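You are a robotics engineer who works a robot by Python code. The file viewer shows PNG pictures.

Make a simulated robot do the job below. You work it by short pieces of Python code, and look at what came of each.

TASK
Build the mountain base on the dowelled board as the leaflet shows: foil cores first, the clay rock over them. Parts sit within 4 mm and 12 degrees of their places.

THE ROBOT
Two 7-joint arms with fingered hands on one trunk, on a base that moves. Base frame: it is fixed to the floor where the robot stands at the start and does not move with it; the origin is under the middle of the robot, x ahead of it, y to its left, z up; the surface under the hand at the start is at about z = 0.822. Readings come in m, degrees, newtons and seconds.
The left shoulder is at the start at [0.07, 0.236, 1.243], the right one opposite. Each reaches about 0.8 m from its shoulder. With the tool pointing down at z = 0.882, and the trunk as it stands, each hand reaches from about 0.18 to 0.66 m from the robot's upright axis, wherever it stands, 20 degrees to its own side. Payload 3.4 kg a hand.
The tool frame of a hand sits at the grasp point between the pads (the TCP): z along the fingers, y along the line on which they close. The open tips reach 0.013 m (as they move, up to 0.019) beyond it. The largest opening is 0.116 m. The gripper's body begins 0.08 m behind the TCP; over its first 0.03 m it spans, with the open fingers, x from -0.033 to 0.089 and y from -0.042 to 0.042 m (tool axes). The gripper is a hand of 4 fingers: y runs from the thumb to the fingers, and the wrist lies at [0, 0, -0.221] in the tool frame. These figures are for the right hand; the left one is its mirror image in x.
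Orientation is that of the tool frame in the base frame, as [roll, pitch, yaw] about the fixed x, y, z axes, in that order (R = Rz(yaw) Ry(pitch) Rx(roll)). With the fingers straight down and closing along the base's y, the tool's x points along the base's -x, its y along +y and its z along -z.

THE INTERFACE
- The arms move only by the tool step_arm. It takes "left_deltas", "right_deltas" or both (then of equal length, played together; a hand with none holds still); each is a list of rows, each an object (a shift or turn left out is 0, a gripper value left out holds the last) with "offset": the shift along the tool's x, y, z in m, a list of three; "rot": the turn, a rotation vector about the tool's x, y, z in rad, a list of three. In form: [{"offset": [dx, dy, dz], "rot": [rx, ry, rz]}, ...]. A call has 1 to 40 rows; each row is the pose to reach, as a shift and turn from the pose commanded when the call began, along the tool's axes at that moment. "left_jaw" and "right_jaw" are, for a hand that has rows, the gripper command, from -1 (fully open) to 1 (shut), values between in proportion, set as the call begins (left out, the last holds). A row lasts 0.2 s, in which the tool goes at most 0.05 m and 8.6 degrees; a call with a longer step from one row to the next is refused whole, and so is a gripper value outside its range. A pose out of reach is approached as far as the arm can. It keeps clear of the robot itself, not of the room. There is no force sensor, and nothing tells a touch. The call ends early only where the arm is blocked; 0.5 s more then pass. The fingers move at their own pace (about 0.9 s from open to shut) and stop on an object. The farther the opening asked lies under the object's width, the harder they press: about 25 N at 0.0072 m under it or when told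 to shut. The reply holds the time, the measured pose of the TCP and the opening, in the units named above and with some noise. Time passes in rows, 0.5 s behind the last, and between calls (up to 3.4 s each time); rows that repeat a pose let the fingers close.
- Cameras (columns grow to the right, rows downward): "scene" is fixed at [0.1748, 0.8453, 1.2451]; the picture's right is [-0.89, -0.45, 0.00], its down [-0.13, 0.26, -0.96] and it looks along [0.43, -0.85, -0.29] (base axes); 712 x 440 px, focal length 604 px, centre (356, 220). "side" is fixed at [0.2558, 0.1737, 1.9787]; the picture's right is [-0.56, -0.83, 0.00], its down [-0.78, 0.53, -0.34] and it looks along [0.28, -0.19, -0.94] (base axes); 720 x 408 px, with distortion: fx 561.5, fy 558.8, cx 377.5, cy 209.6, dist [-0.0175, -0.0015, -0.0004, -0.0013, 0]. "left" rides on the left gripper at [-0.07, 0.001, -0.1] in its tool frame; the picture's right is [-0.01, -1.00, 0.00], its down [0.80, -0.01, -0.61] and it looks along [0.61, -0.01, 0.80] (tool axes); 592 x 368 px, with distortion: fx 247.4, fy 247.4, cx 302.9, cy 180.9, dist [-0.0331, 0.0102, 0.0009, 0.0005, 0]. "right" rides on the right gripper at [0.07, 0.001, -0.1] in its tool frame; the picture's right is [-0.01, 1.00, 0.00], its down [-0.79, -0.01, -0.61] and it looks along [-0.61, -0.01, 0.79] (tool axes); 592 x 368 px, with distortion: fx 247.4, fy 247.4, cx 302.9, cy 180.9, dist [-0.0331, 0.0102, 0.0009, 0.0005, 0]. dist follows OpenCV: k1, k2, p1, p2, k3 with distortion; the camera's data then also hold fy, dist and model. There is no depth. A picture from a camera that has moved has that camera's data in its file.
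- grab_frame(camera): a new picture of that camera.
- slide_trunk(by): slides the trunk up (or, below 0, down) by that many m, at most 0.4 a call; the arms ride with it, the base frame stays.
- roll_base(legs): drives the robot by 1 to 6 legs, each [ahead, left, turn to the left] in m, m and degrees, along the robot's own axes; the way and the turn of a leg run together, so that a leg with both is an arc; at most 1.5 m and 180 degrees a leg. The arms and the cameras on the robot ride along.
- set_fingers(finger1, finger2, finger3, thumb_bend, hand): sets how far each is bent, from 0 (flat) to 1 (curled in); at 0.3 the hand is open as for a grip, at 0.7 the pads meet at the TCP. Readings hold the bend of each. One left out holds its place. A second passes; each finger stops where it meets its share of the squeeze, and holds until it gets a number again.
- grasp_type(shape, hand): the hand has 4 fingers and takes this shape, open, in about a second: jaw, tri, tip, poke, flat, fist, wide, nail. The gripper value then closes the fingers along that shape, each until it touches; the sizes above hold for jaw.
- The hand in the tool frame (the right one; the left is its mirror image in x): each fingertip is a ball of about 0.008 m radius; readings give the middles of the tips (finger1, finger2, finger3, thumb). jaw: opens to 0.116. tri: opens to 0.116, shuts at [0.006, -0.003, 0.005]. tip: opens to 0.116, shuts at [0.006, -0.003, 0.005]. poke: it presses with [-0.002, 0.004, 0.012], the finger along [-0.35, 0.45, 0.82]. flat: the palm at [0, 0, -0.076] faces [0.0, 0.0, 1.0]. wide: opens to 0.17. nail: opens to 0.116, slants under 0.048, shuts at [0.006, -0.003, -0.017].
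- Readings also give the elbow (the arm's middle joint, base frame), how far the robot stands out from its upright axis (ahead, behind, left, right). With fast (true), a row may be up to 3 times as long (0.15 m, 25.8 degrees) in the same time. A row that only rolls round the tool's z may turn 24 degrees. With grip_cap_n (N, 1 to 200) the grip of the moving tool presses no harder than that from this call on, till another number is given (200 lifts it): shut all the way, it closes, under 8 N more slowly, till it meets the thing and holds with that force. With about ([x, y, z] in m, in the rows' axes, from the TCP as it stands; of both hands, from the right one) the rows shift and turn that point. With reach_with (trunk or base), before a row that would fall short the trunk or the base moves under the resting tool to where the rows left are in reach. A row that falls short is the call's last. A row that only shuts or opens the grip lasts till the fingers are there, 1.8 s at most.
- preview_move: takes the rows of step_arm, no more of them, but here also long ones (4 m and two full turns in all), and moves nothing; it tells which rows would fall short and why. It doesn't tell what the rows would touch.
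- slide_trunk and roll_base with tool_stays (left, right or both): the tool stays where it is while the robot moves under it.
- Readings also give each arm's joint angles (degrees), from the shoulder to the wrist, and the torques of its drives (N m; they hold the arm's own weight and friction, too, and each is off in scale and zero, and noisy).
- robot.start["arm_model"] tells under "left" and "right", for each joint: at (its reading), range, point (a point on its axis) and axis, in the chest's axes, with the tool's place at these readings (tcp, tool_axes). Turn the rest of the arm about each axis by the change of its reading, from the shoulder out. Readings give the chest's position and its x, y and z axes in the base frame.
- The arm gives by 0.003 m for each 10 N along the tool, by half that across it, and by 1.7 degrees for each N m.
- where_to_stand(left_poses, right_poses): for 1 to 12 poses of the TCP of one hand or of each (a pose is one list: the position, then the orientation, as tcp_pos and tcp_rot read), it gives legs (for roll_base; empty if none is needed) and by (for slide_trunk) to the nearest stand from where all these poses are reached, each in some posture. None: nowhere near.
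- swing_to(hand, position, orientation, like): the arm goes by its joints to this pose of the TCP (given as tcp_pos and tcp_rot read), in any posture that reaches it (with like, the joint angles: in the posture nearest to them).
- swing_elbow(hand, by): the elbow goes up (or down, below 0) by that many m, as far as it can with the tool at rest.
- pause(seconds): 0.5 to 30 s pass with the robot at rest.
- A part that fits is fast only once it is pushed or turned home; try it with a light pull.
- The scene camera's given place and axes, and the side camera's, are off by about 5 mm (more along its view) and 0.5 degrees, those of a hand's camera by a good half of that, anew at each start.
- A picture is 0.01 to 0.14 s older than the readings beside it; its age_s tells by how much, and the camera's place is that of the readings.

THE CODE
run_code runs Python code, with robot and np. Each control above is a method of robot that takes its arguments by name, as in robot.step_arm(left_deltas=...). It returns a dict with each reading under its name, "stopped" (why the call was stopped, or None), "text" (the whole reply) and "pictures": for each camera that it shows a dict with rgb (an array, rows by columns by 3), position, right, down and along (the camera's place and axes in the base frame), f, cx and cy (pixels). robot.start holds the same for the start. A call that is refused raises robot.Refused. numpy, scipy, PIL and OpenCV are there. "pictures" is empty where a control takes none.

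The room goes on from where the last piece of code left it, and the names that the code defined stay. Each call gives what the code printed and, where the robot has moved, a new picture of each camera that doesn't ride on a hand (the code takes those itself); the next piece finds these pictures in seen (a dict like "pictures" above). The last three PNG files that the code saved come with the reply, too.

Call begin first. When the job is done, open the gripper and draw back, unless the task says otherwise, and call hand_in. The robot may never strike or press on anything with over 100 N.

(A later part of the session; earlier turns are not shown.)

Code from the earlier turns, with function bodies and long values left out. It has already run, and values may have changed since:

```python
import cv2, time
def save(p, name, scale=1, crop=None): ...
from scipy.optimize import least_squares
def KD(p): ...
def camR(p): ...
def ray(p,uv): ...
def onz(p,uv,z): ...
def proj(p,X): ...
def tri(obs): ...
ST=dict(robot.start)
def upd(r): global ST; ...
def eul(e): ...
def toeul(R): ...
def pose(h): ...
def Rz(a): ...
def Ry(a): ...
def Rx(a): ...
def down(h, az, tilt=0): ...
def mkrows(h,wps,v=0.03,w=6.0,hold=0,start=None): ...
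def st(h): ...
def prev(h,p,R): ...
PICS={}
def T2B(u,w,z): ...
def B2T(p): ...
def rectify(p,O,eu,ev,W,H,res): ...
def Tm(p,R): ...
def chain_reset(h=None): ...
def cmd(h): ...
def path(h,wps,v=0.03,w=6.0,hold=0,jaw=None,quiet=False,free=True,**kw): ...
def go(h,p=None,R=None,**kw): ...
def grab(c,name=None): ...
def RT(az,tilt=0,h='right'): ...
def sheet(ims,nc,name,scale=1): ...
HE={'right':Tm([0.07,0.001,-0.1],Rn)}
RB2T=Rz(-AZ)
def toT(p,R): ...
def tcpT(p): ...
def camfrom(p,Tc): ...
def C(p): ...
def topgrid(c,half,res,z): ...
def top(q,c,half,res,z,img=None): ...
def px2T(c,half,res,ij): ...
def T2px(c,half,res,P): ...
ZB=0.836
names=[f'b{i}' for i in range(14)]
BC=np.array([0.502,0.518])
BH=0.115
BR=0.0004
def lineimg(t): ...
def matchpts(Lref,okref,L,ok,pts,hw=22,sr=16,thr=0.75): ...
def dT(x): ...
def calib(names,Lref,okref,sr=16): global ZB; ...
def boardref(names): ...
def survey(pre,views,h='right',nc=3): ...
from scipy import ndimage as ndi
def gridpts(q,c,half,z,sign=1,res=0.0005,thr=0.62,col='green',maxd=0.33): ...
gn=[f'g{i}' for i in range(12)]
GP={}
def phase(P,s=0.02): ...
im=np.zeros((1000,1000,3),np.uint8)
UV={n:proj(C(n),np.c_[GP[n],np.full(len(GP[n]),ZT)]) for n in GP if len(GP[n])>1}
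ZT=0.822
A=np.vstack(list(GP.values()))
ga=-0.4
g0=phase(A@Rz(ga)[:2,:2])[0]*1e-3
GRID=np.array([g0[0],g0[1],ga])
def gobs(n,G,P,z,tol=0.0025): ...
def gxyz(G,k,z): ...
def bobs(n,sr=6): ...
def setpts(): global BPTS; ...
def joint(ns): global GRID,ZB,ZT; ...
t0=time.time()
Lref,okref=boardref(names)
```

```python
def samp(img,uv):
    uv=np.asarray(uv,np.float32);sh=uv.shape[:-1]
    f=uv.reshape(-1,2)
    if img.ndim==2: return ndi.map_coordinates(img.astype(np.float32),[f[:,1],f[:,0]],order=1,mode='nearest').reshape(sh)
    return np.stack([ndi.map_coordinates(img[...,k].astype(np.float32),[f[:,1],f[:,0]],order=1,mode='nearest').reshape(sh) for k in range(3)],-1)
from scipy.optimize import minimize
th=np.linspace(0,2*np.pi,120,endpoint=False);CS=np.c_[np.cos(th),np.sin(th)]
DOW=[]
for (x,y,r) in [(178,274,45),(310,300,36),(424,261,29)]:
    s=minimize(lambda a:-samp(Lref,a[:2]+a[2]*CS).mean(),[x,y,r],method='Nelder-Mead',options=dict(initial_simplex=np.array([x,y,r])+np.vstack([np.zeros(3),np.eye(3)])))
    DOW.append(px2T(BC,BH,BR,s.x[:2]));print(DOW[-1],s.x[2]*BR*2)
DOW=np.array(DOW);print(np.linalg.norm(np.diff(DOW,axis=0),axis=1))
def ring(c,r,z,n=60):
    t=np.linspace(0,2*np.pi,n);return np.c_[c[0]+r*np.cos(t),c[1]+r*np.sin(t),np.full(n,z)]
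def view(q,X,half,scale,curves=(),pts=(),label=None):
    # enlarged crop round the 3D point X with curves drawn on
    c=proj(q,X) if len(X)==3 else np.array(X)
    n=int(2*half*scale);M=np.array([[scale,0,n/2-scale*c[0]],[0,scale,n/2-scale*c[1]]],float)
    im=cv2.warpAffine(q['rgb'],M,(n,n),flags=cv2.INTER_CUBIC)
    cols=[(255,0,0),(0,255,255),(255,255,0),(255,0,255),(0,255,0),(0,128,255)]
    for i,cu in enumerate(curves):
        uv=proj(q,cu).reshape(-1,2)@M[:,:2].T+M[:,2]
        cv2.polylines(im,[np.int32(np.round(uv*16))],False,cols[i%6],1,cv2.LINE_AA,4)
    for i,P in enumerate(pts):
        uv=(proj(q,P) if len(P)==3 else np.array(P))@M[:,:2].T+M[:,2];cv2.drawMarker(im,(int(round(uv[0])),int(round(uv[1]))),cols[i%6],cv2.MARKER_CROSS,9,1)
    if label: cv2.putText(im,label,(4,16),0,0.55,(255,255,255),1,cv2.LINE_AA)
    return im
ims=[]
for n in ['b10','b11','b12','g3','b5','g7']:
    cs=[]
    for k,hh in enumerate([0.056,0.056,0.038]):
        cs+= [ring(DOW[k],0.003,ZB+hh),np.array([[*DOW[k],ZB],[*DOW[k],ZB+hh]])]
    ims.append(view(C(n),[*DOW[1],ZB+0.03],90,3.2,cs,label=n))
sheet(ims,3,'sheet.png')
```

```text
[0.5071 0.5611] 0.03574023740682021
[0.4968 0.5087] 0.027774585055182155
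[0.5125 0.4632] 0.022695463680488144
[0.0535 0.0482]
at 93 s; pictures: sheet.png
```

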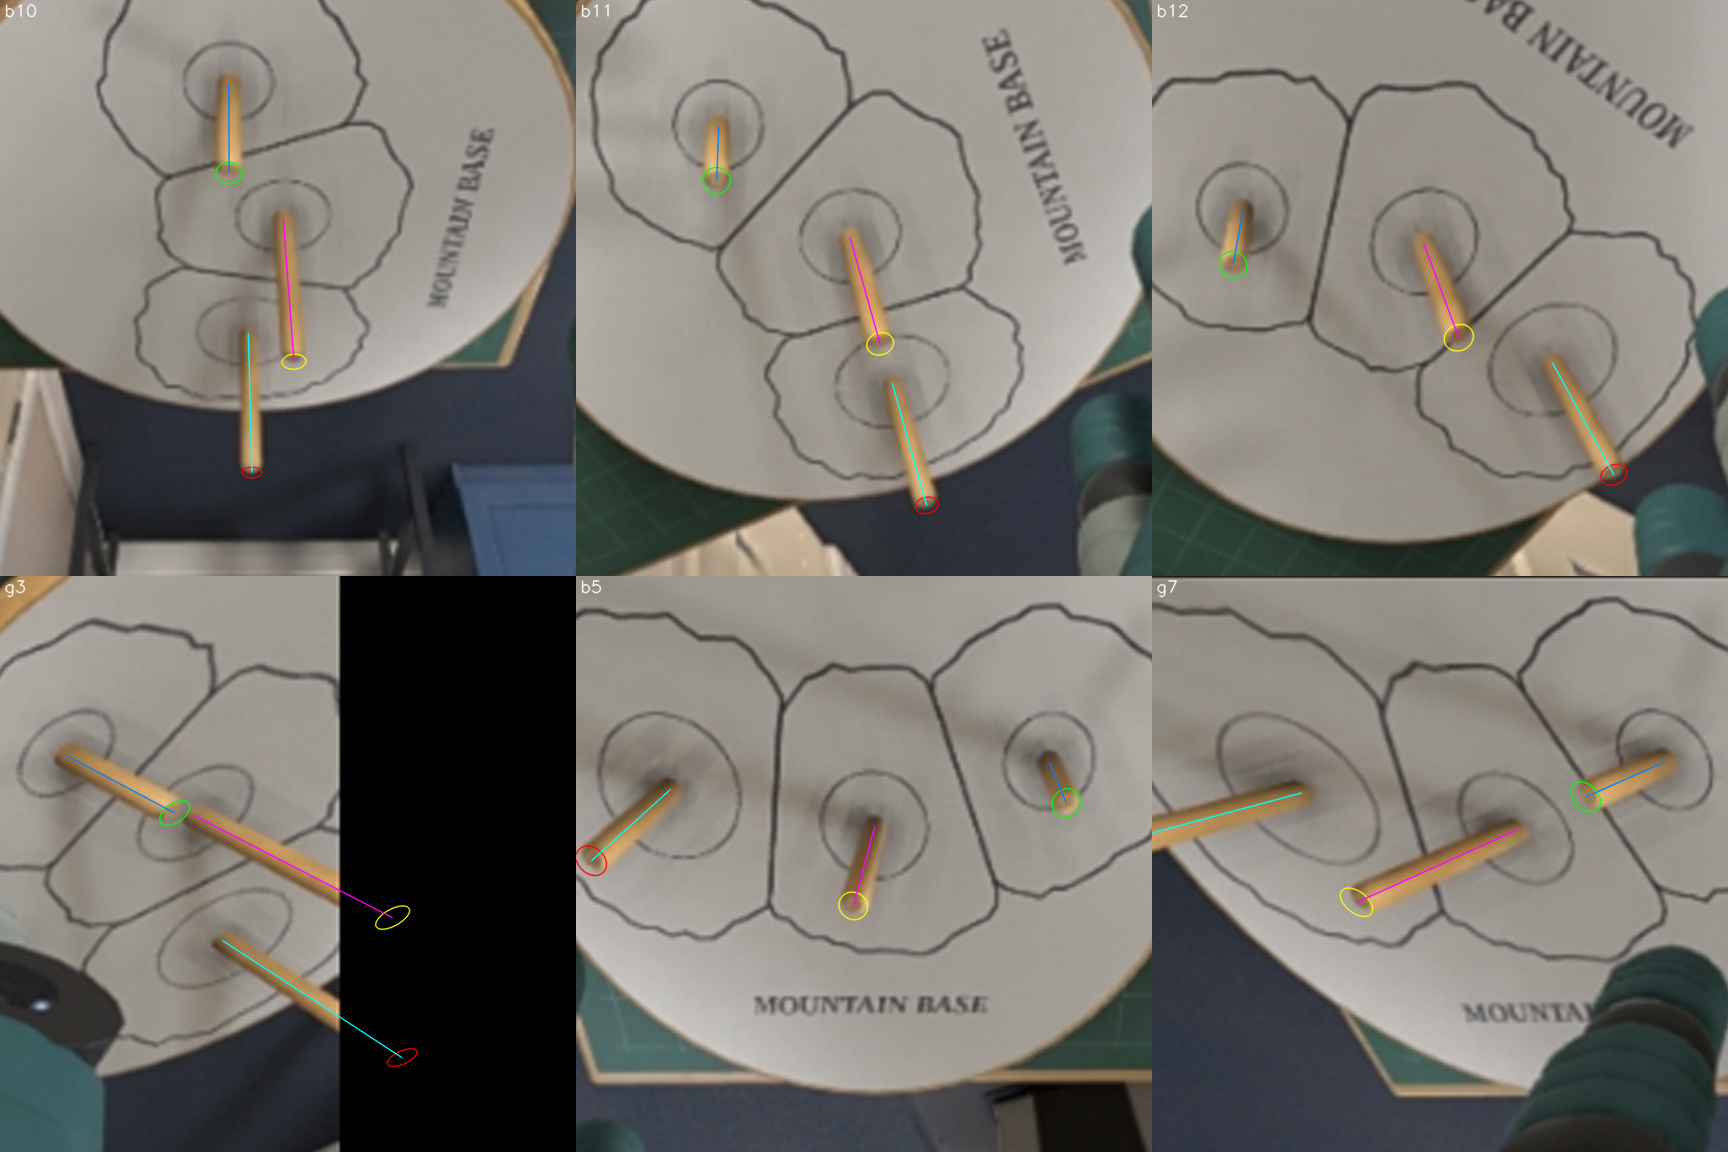

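```python
def sweep(ns,c,r,zs,res=0.0005,sr=0):
    out=[]
    for z in zs:
        V=[]
        for n in ns:
            t=top(C(n),c,r,res,z).astype(np.float32).mean(2)
            t=cv2.GaussianBlur(t,(0,0),1)-cv2.GaussianBlur(t,(0,0),5)
            V.append((t/np.linalg.norm(t)).ravel())
        V=np.array(V);M=V@V.T;out.append((M.sum()-len(ns))/(len(ns)*(len(ns)-1)))
    k=int(np.argmax(out));print('best z',zs[k],'h',zs[k]-ZT,out[k]);return zs[k]
X,e=tri([(C('g0'),(135,45)),(C('g3'),(293,482-368)),(C('g4'),(878-592,530-368)),(C('g5'),(1410-1184,484-368)),(C('g6'),(292,820-736)),(C('g9'),(375,1190-1104))]);print(X,e)
ns=['g0','g3','g4','g5','g6','g9']
z=sweep(ns,X[:2],0.016,np.arange(0.855,0.88,0.0005))
CL=X[:2];ims=[top(C(n),CL,0.025,0.0001,z) for n in ns]
sheet(ims,3,'a.png')
ns=['g2','g4','g5','g6','g8','g9']
z=sweep(ns,(0.615,0.26),0.03,np.arange(0.825,0.85,0.0005));ZP=z
sheet([top(C(n),(0.615,0.26),0.065,0.00025,z) for n in ns],3,'b.png')
ns=['g0','g1','g2','g5','g6','g7','g8','g9','b7']
z=sweep(ns,(0.51,0.355),0.03,np.arange(0.86,0.89,0.0005));ZA=z
sheet([top(C(n),(0.51,0.355),0.05,0.0002,z) for n in ns],3,'c.png')
```

```text
[0.6373 0.3295 0.863 ] [array([ 1.4, -1.5]), array([-1.3,  1.6]), array([ 0.9, -0.4]), array([-1.1,  1.6]), array([ 0.7, -2.2]), array([-1.5, -0.4])]
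best z 0.8664999999999987 h 0.04370884941212927 0.7040452
best z 0.8349999999999989 h 0.012208849412129408 0.8140831
best z 0.868999999999999 h 0.04620884941212955 0.7660085
at 93 s; pictures: a.png, b.png, c.png
```

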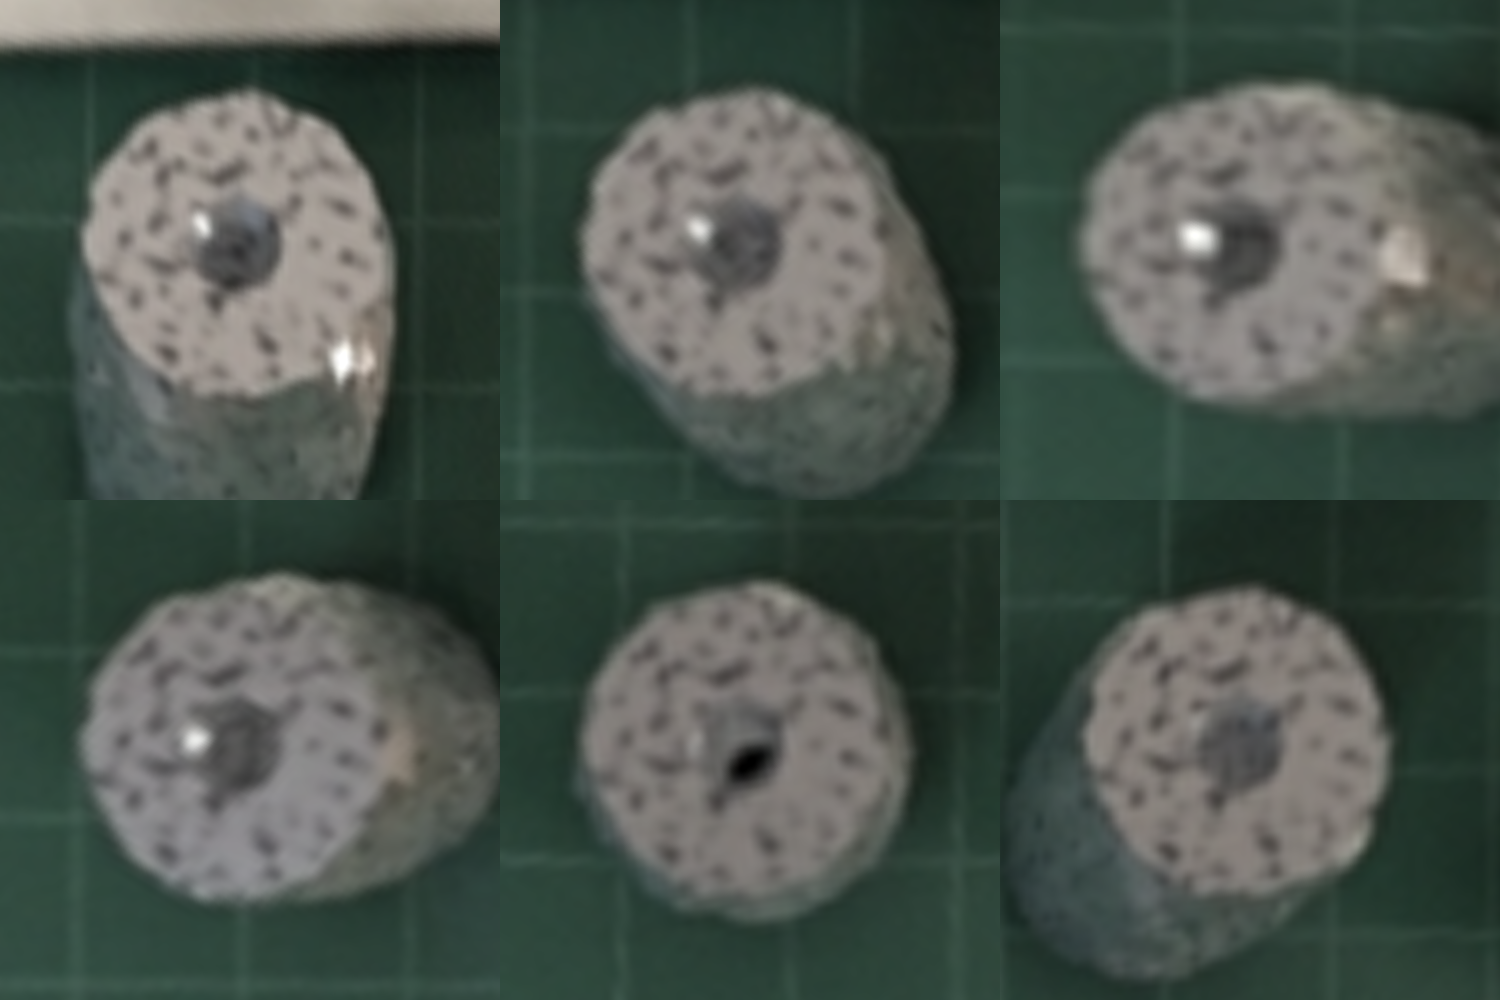

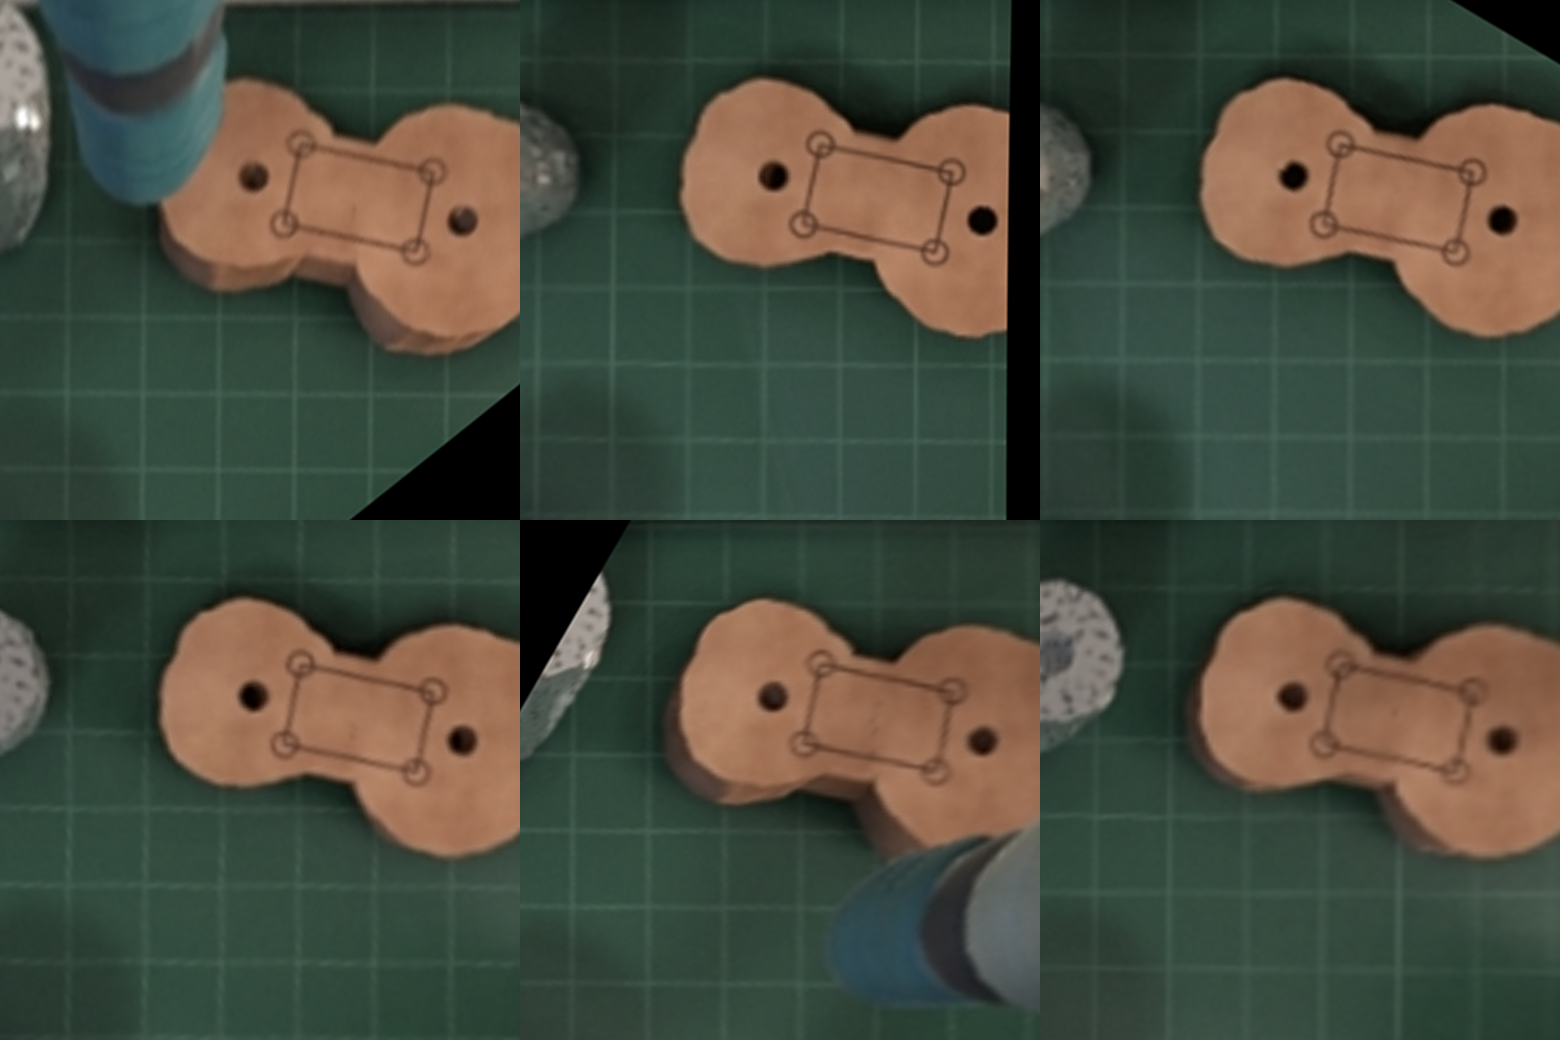

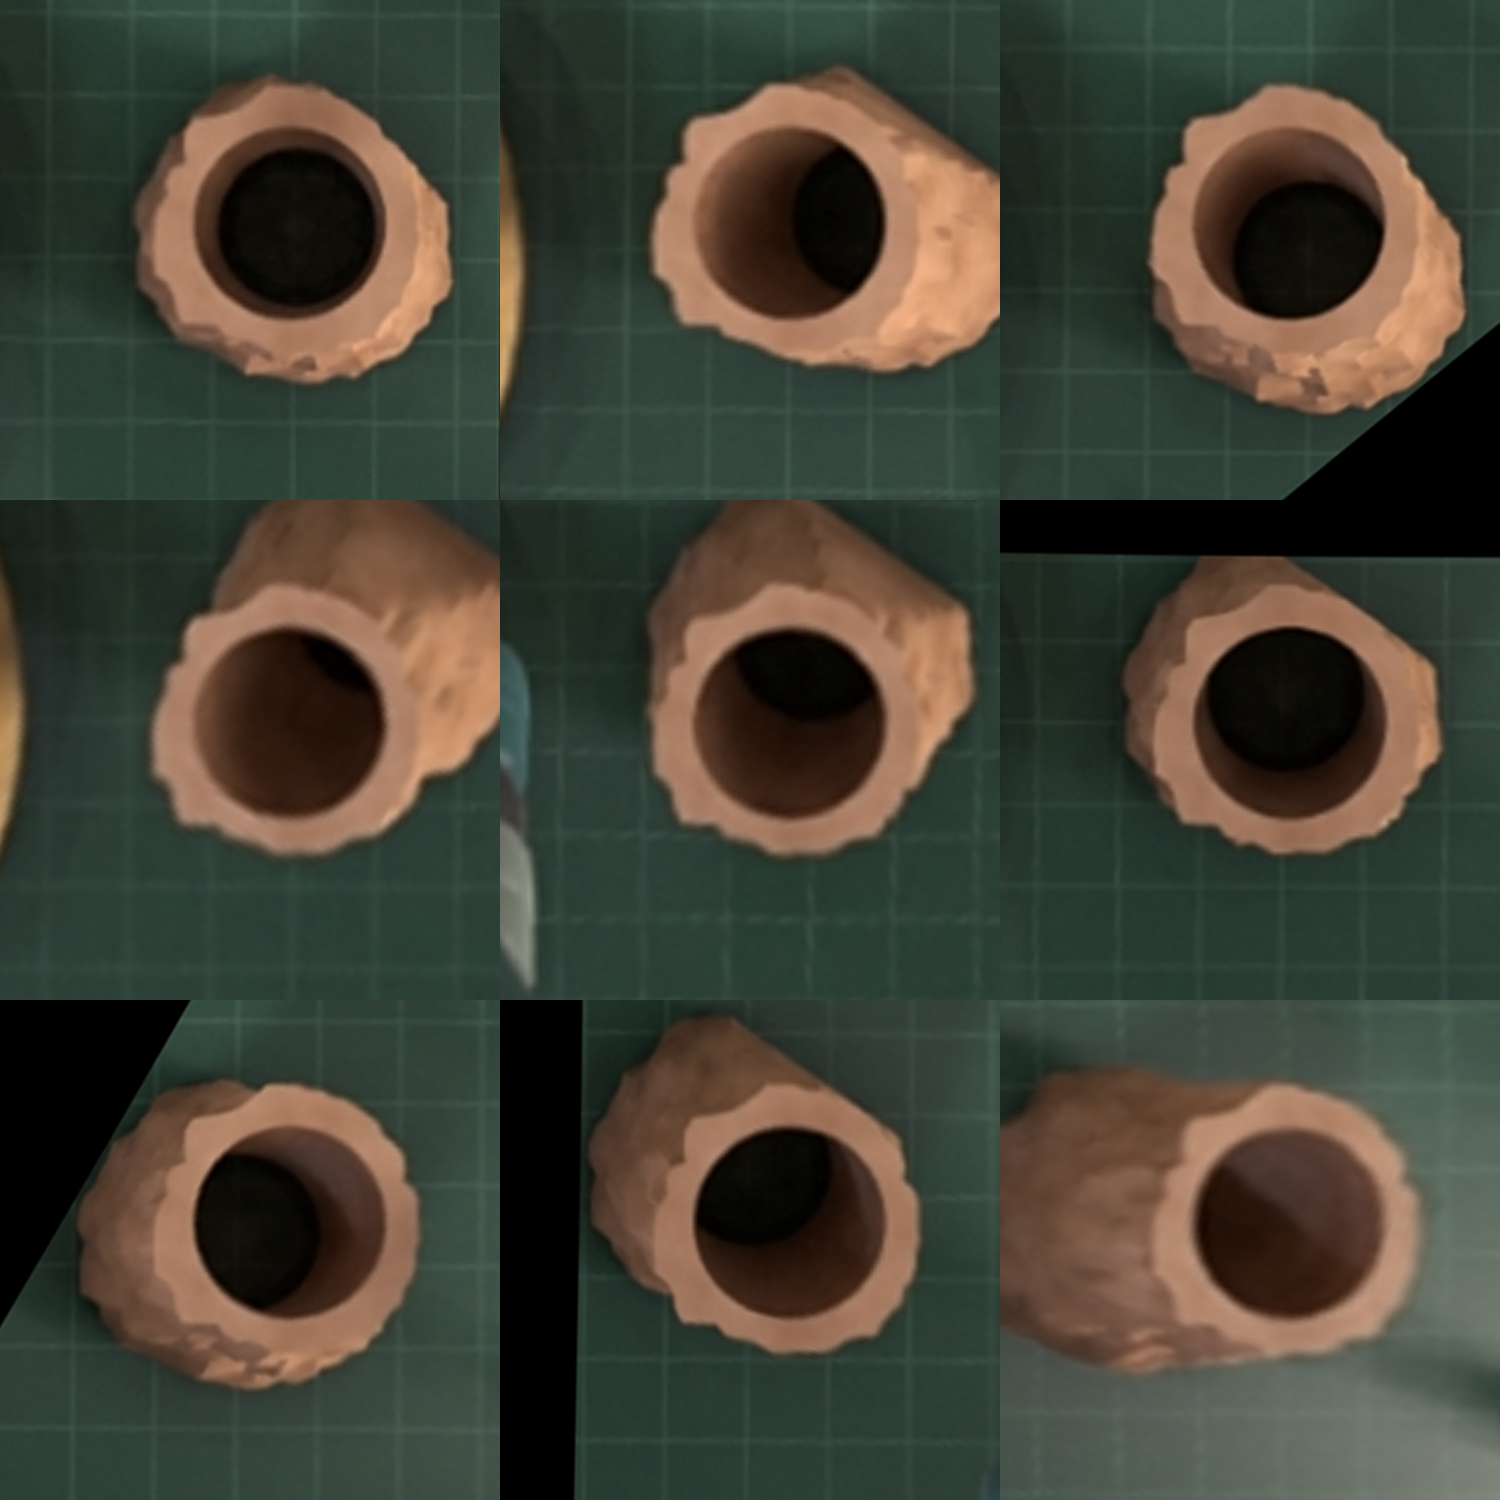

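```python
go('right',T2B(0.54,0.34,1.02),RT(90),w=8)
ims=[]
for sh in ['jaw','tri','tip']:
    upd(robot.grasp_type(shape=sh,hand='right'))
    for j in [-1,0,0.4,0.7,1]:
        go('right',jaw=j,hold=3,quiet=True)
        print(sh,j,ST['right_width'],ST['right_bend'],np.round(np.array(ST['right_fingertips'])*1e3,0).tolist())
        if j in(-1,0.4,1): ims.append(grab('right')['rgb'])
sheet(ims,3,'sheet.png')
```

```text
right T [0.5388 0.3404 1.0194] meas-cmd mm [-1.2  0.4 -0.5] deg [-0.1 -0.1 -0.3] w 0.1157 q [90.9, 50.4, -92.3, 113.1, -90.2, 88.3, 82.4] t 95.1
jaw -1 0.1157 [0.3, 0.3, 0.3, 0.3] [[19.0, 65.0, 4.0], [-18.0, 66.0, 6.0], [-20.0, -66.0, 5.0], [19.0, -65.0, 5.0]]
jaw 0 0.0573 [0.5, 0.5, 0.5, 0.5] [[19.0, 37.0, 5.0], [-19.0, 36.0, 4.0], [-19.0, -37.0, 6.0], [19.0, -37.0, 5.0]]
jaw 0.4 0.0351 [0.58, 0.58, 0.58, 0.58] [[18.0, 25.0, 5.0], [-19.0, 26.0, 4.0], [-19.0, -25.0, 4.0], [19.0, -24.0, 5.0]]
jaw 0.7 0.0174 [0.65, 0.64, 0.65, 0.64] [[18.0, 17.0, 5.0], [-19.0, 16.0, 4.0], [-19.0, -16.0, 4.0], [19.0, -17.0, 5.0]]
jaw 1 0.0002 [0.71, 0.71, 0.72, 0.7] [[19.0, 5.0, 4.0], [-19.0, 5.0, 4.0], [-19.0, -5.0, 4.0], [19.0, -4.0, 4.0]]
tri -1 0.1155 [0.3, 0.3, 0.3, 0.28] [[19.0, 66.0, 5.0], [-18.0, 66.0, 6.0], [-19.0, -65.0, 5.0], [19.0, -66.0, 4.0]]
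tri 0 0.0581 [0.5, 0.5, 0.5, 0.5] [[19.0, 36.0, 5.0], [-18.0, 36.0, 4.0], [-19.0, -36.0, 4.0], [19.0, -38.0, 5.0]]
tri 0.4 0.0353 [0.58, 0.58, 0.58, 0.58] [[19.0, 25.0, 5.0], [-20.0, 25.0, 4.0], [-19.0, -25.0, 4.0], [19.0, -25.0, 4.0]]
tri 0.7 0.0187 [0.65, 0.64, 0.64, 0.63] [[19.0, 16.0, 4.0], [-20.0, 17.0, 5.0], [-19.0, -17.0, 4.0], [19.0, -16.0, 4.0]]
tri 1 0.0002 [0.71, 0.71, 0.71, 0.71] [[19.0, 5.0, 4.0], [-20.0, 5.0, 4.0], [-19.0, -5.0, 3.0], [18.0, -4.0, 3.0]]
tip -1 0.1154 [0.3, 0.3, 0.3, 0.29] [[19.0, 66.0, 4.0], [-19.0, 66.0, 4.0], [-19.0, -66.0, 4.0], [20.0, -66.0, 5.0]]
tip 0 0.0569 [0.5, 0.5, 0.5, 0.5] [[19.0, 38.0, 4.0], [-19.0, 35.0, 4.0], [-19.0, -36.0, 4.0], [19.0, -37.0, 5.0]]
tip 0.4 0.035 [0.58, 0.58, 0.58, 0.58] [[19.0, 25.0, 4.0], [-19.0, 25.0, 5.0], [-19.0, -25.0, 5.0], [19.0, -25.0, 4.0]]
tip 0.7 0.0169 [0.64, 0.64, 0.64, 0.65] [[19.0, 16.0, 4.0], [-20.0, 17.0, 5.0], [-19.0, -17.0, 4.0], [18.0, -18.0, 6.0]]
tip 1 0.0 [0.71, 0.71, 0.71, 0.7] [[19.0, 7.0, 3.0], [-19.0, 5.0, 4.0], [-18.0, -5.0, 4.0], [19.0, -3.0, 3.0]]
at 122 s; pictures: scene, side, sheet.png
```

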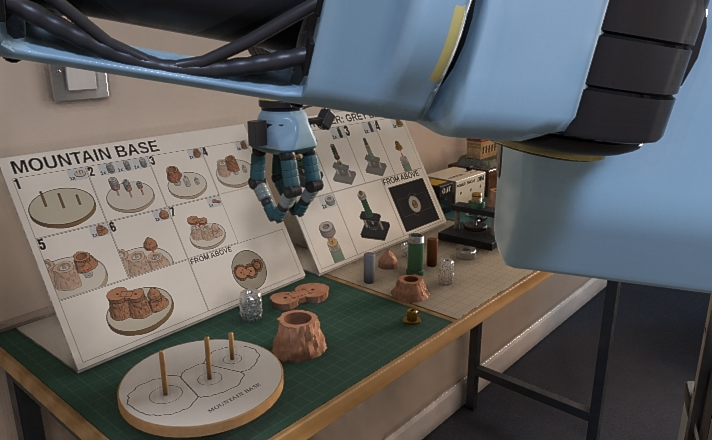

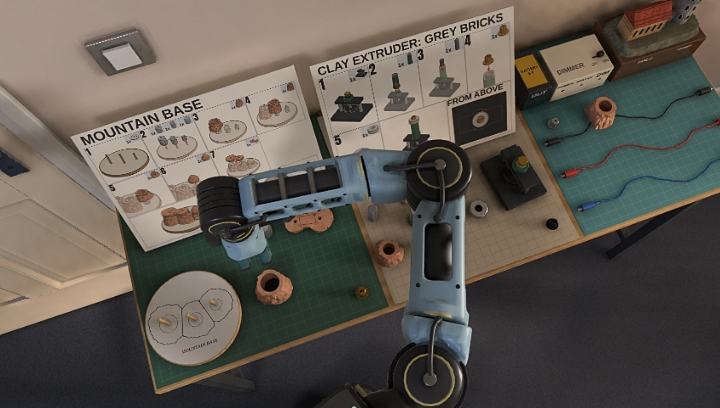

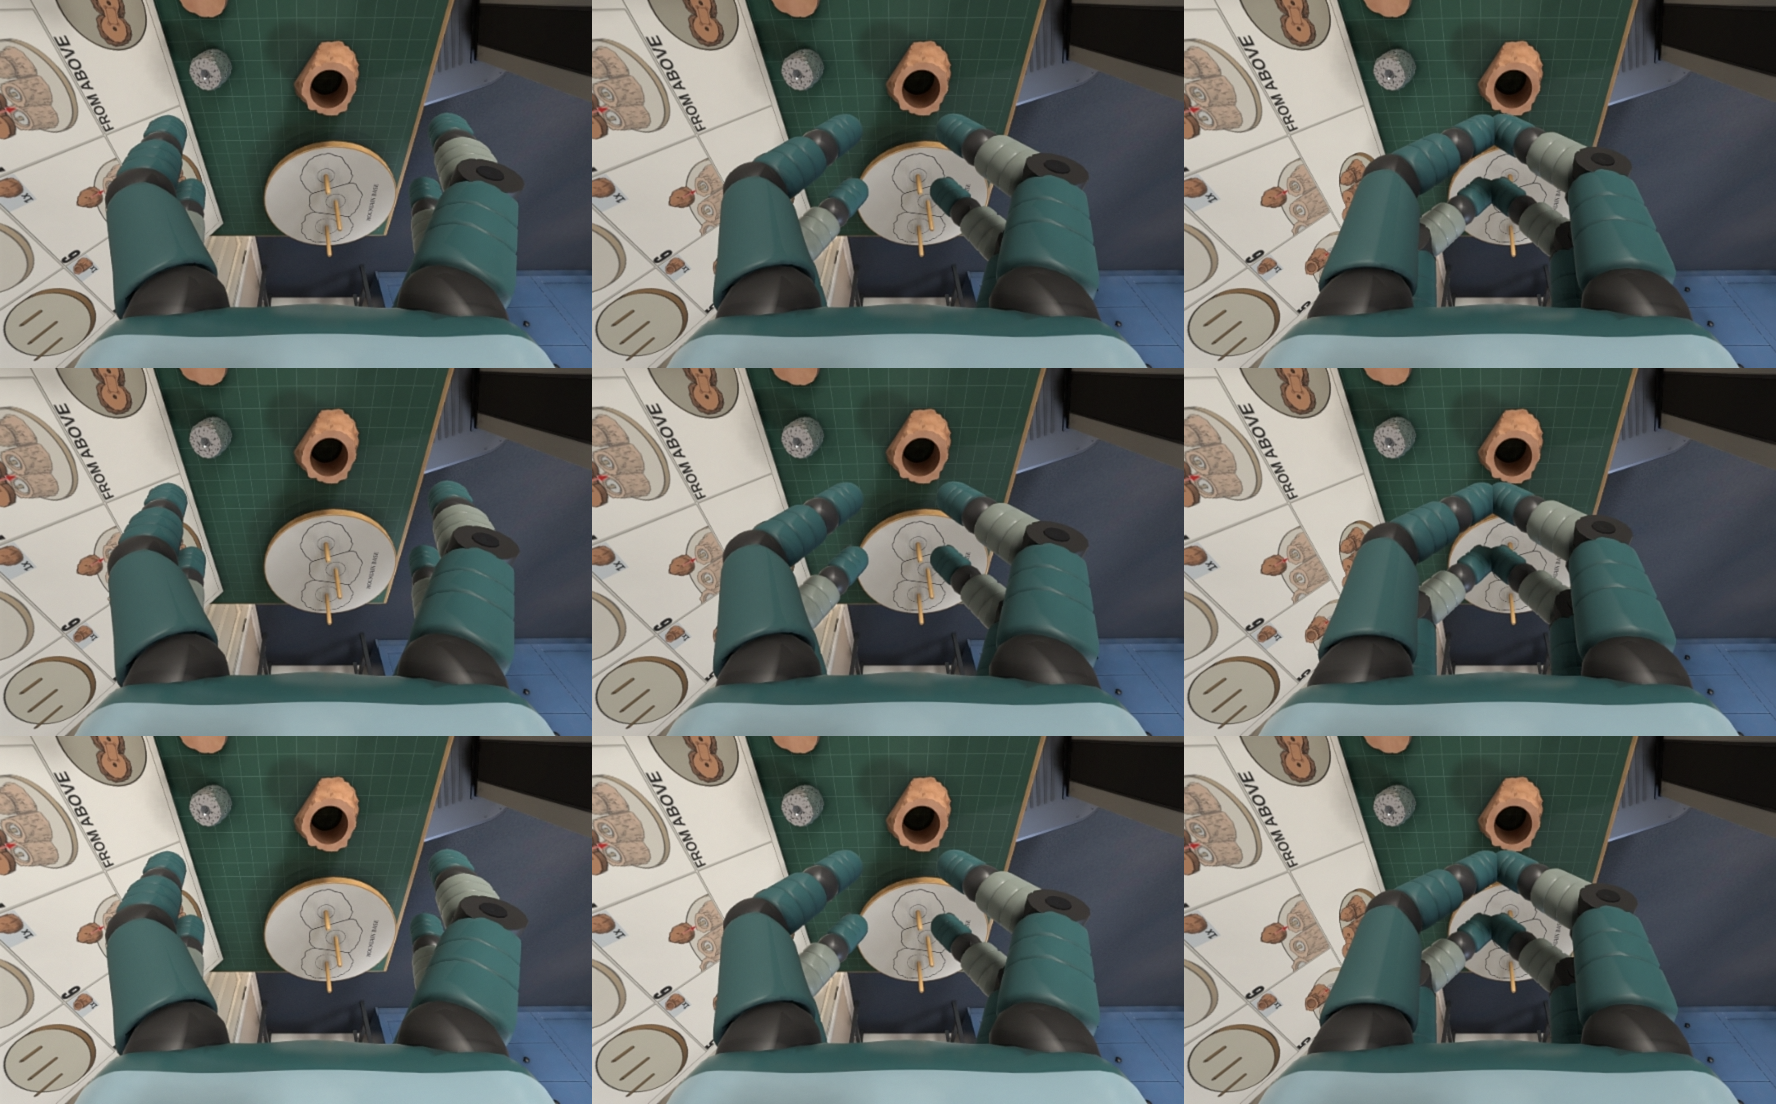

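```python
def jw(width): return float(np.clip(1-2*width/0.116,-1,1))
GRIDS={'green':dict(G=GRID,c=(0.55,0.38),half=0.25,sign=1,z=ZT)}
def loc(n,use=('green',),sp=0.6,sr=0.18,verbose=True,it=1):
    p=PICS[n] if isinstance(n,str) else n
    PICS['_']=p;he=HE[p['hand']];T0=tcpT(p)
    for _ in range(it):
        obs=[]
        for u in use:
            if u=='board':
                ks,uv=bobs('_',sr=8)
                if len(ks): obs.append((np.array([[*px2T(BC,BH,BR,BPTS[k]),ZB] for k in ks]),uv))
            else:
                g=GRIDS[u];P=gridpts(C(p),g['c'],g['half'],g['z'],sign=g['sign'],thr=0.72,col=u,maxd=0.36)
                k,uv=gobs('_',g['G'],P,g['z'],0.004)
                if len(k): obs.append((gxyz(g['G'],k,g['z']),uv))
        if not obs: print('loc: no points');return
        X=np.vstack([o[0] for o in obs]);uv=np.vstack([o[1] for o in obs])
        def f(d): return np.r_[d[:3]/sp,d[3:]/sr,((proj(camfrom(p,T0@dT(d)@he),X)-uv)/0.3).ravel()]
        s=least_squares(f,np.zeros(6),loss='soft_l1')
        p['Tc']=T0@dT(s.x)@he
    Tt=T0@dT(s.x);p['Tt']=Tt
    if verbose: print('loc',[len(o[0]) for o in obs],'res',np.round(np.median(np.abs(s.fun[6:]))*0.3,2),'tcp',Tt[:3,3],'dev mm',np.round((Tt[:3,3]-T0[:3,3])*1e3,2),'deg',np.round(T0[:3,:3]@s.x[3:],2))
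    return Tt
setpts()
CL=np.array([0.6377,0.3307]);HL=0.0437
upd(robot.grasp_type(shape='jaw',hand='right'))
go('right',T2B(*CL,0.93),RT(90),jaw=jw(0.038),hold=2)
go('right',T2B(*CL,0.89),RT(90),v=0.015,hold=1)
p=grab('right','cl0');loc(p)
save(view(C(p),[*CL,ZT+HL],130,4,[ring(CL,0.0045,ZT+HL),ring(CL,0.0175,ZT)]),'a.png')
```

```text
right T [0.6384 0.3316 0.9314] meas-cmd mm [0.7 0.8 1.3] deg [ 0.1  0.1 -0. ] w 0.0376 q [82.0, 42.7, -95.4, 85.8, -95.4, 78.7, 63.6] t 124.9
right T [0.6377 0.3307 0.8894] meas-cmd mm [ 0.   0.  -0.6] deg [-0.   0.1 -0. ] w 0.0377 q [77.9, 40.9, -96.7, 82.5, -97.6, 74.3, 62.8] t 126.1
loc [70] res 0.09 tcp [0.6388 0.3298 0.8904] dev mm [ 1.08 -0.93  0.46] deg [-0.01 -0.01 -0.12]
at 126 s; pictures: scene, side, a.png
```

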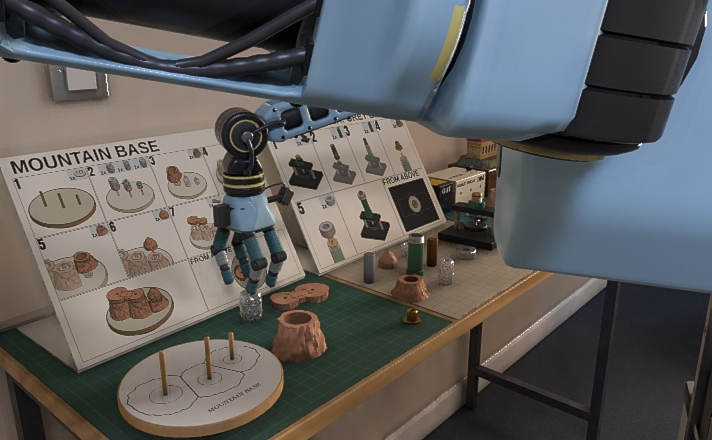

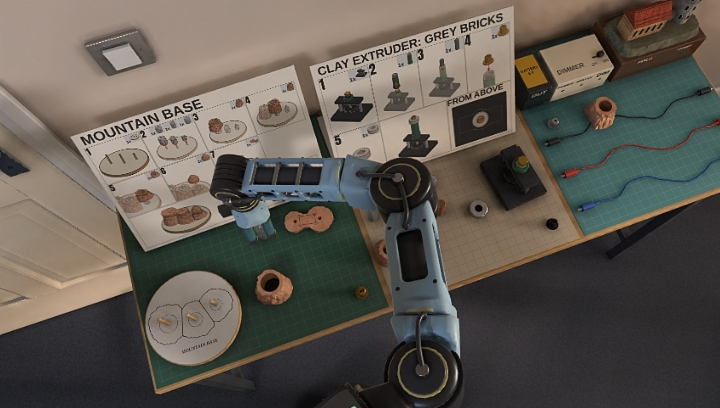

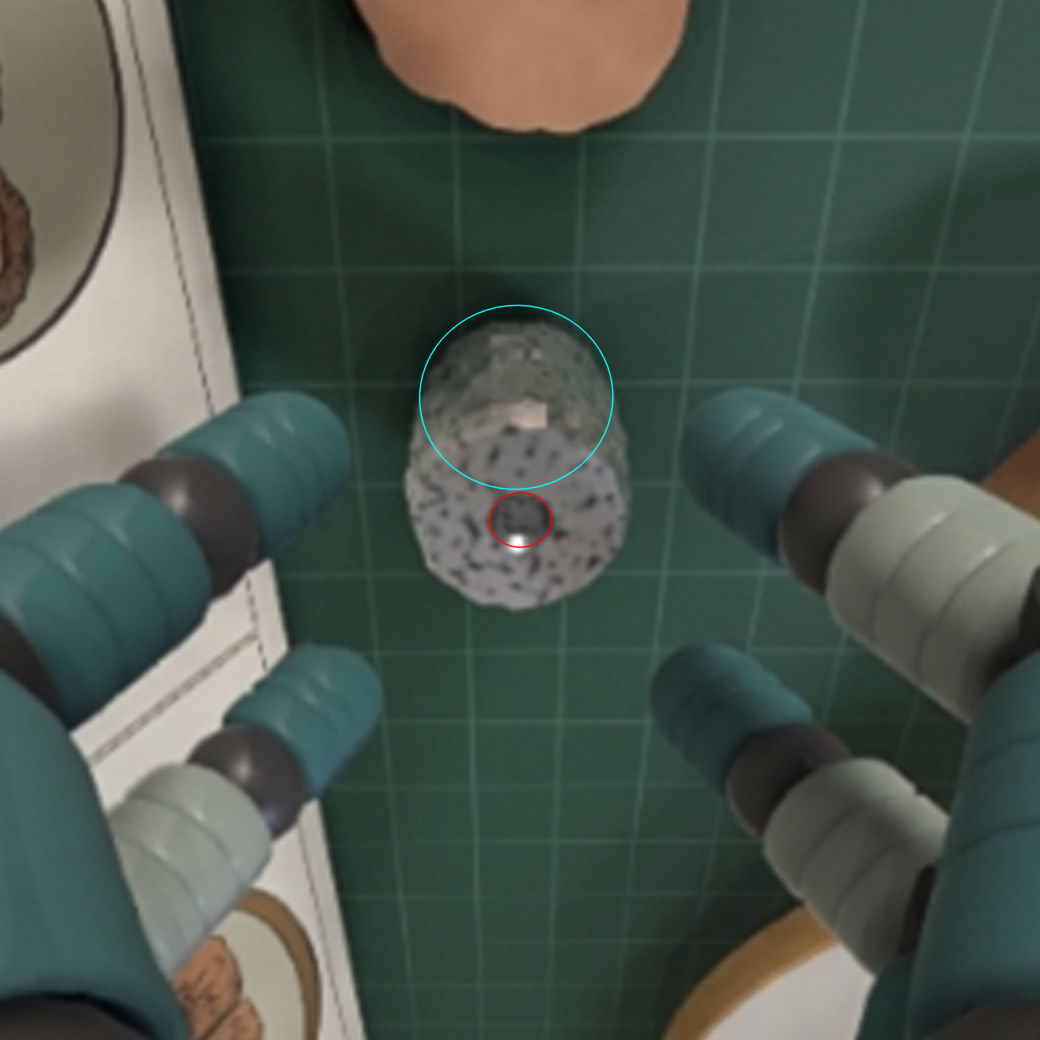

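```python
def gov(p,Pt,Rt=None,h='right',rot=False,**kw):
    # move so that the tool, as located by picture p, reaches Pt (table frame)
    pc,Rc=cmd(h);Tc=toT(pc,Rc);T0=tcpT(p)
    dev=p['Tt'][:3,3]-T0[:3,3];Rdev=p['Tt'][:3,:3]@T0[:3,:3].T
    R=None
    if Rt is not None: R=RB2T.T@((Rdev.T if rot else np.eye(3))@Rt)
    return go(h,T2B(*(np.array(Pt)-dev)),R,**kw)
def tips(h='right'): print(ST[h+'_width'],ST[h+'_bend'],np.round(np.array(ST[h+'_fingertips'])*1e3,1).tolist())
gov(p,[*CL,ZT+0.034],v=0.01,hold=1)
p=grab('right','cl1');loc(p)
a=view(C(p),[*CL,ZT+HL],100,4,[ring(CL,0.0045,ZT+HL)])
go('right',jaw=1,hold=6,grip_cap_n=8);tips()
p=grab('right','cl2');loc(p)
b=view(C(p),[*CL,ZT+HL],100,4,[ring(CL,0.0045,ZT+HL)])
sheet([a,b],2,'a.png')
```

```text
right T [0.638  0.3316 0.8566] meas-cmd mm [ 1.3 -0.   0.2] deg [ 0.1  0.1 -0. ] w 0.0377 q [74.5, 38.7, -97.6, 78.9, -99.2, 70.7, 62.2] t 127.4
loc [51] res 0.09 tcp [0.6375 0.3315 0.8568] dev mm [ 0.76 -0.14  0.39] deg [ 0.03  0.01 -0.13]
right T [0.638  0.3315 0.8566] meas-cmd mm [ 1.2 -0.1  0.2] deg [ 0.1  0.1 -0.1] w 0.0146 q [74.5, 38.8, -97.6, 79.0, -99.2, 70.7, 62.2] t 130.0
0.0146 [0.67, 0.69, 0.68, 0.65] [[18.8, 13.2, 3.1], [-18.9, 11.2, 2.8], [-19.0, -10.3, 2.9], [18.9, -12.4, 3.2]]
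loc [46] res 0.1 tcp [0.6376 0.3315 0.8568] dev mm [ 0.71 -0.17  0.42] deg [ 0.03  0.01 -0.13]
at 130 s; pictures: scene, side, a.png
```

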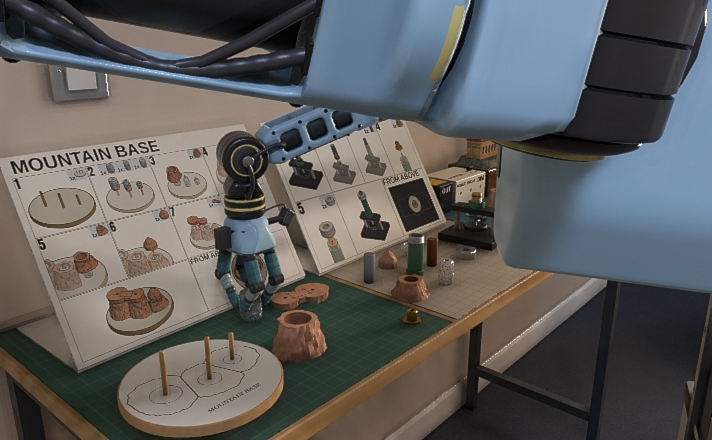

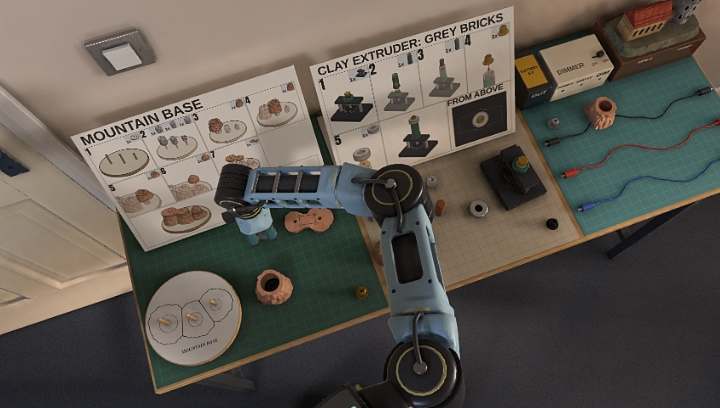

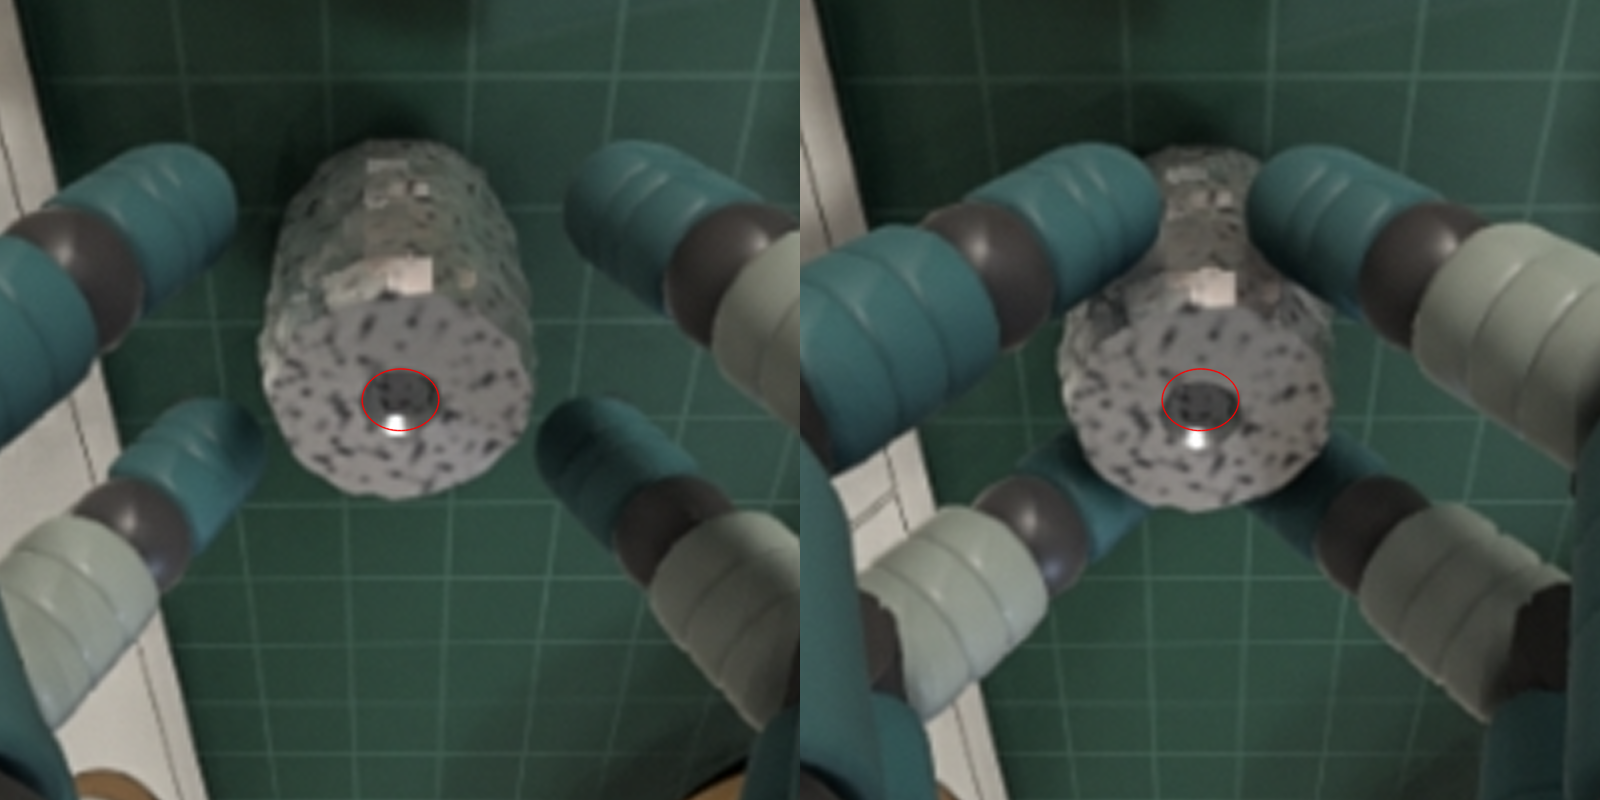

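```python
def gray(p,s=0.6,hp=4):
    g=p['rgb'].astype(np.float32).mean(2);g=np.log(g+10)
    return cv2.GaussianBlur(g,(0,0),s)-cv2.GaussianBlur(g,(0,0),hp)
def disc(r0,r1,z=0,res=0.0005):
    a=np.arange(-r1,r1+1e-9,res);X,Y=np.meshgrid(a,a);r=np.hypot(X,Y);m=(r>=r0)&(r<=r1)
    return np.c_[X[m],Y[m],np.full(m.sum(),z)]
def app(T,X): return np.asarray(X)@T[:3,:3].T+T[:3,3]
def align(pref,Tref,X,p,T0,prior=(5,5),levels=(2.0,1.0,0.6),verbose=True):
    q0=C(pref);q=C(p);x=np.zeros(6)
    for s in levels:
        hp=max(4,4*s)
        v0=samp(gray(q0,s,hp),proj(q0,app(Tref,X)));v0=(v0-v0.mean())/v0.std()
        G=ndi.spline_filter(gray(q,s,hp))
        def f(x):
            uv=proj(q,app(T0@dT(x),X));v=ndi.map_coordinates(G,[uv[:,1],uv[:,0]],order=3,prefilter=False,mode='nearest')
            v=(v-v.mean())/v.std()
            pr=(prior[0],prior[1] if s<1.5 else min(prior[1],1.0))
            return np.r_[(v-v0)*1.5,x[:3]/pr[0],x[3:]/pr[1]]
        r=least_squares(f,x,loss='soft_l1');x=r.x
    T=T0@dT(x)
    if verbose: print('align x',np.round(x,2),'rms',np.round(np.std(r.fun[:-6])/1.5,2),'sd',np.round(np.sqrt(np.diag(np.linalg.inv(r.jac.T@r.jac))),2))
    return T
def toolT(p):
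    p=PICS[p] if isinstance(p,str) else p
    return p['Tt'] if 'Tt' in p else tcpT(p)
def tilt(T): return np.degrees(T[:2,2])
TrefL=Tm([*CL,ZT+HL],np.eye(3));XL=disc(0.005,0.0135)
T=align('cl1',TrefL,XL,'cl2',TrefL);print(T[:3,3],tilt(T))
G=np.linalg.inv(toolT('cl2'))@T
go('right',T2B(*CL,0.88),v=0.008)
go('right',T2B(0.60,0.35,0.97),v=0.02,hold=1);tips()
p=grab('right','cl3');loc(p)
T=align('cl1',TrefL,XL,'cl3',toolT('cl3')@G);print(T[:3,3],tilt(T))
G=np.linalg.inv(toolT('cl3'))@T;print(G)
save(view(C(p),T[:3,3],100,4,[app(T,ring((0,0),0.0045,0)),app(T,ring((0,0),0.015,-HL))]),'a.png')
```

```text
align x [-0.02  0.79  1.39 -0.17 -0.31 -0.81] rms 0.19 sd [0.01 0.14 0.18 0.21 0.2  0.11]
[0.6377 0.3315 0.8679] [-0.3111  0.1682]
right T [0.6395 0.3312 0.8804] meas-cmd mm [1.6 0.4 0.4] deg [ 0.1  0.1 -0.1] w 0.0146 q [76.6, 40.3, -96.7, 81.5, -98.3, 73.3, 62.7] t 131.1
right T [0.6017 0.3499 0.9705] meas-cmd mm [ 1.6 -0.1  0.5] deg [ 0.1  0.  -0.1] w 0.0147 q [85.2, 44.0, -93.8, 96.1, -94.4, 83.1, 72.1] t 132.6
0.0147 [0.67, 0.69, 0.69, 0.65] [[18.8, 13.2, 3.1], [-18.9, 11.2, 2.8], [-19.0, -10.3, 2.9], [19.1, -12.6, 2.9]]
loc [63] res 0.06 tcp [0.6009 0.3493 0.9706] dev mm [ 0.81 -0.68  0.61] deg [-0.02 -0.03 -0.19]
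align x [-0.04  0.39 -0.35 -0.07 -0.01  0.1 ] rms 0.28 sd [0.01 0.15 0.19 0.23 0.22 0.11]
[0.601  0.3497 0.9814] [-0.3821  0.2666]
[[ 0.01   -0.9999 -0.0048 -0.0004]
 [-0.9999 -0.0101  0.0055 -0.0001]
 [-0.0056  0.0048 -1.     -0.0107]
 [ 0.      0.      0.      1.    ]]
at 133 s; pictures: scene, side, a.png
```

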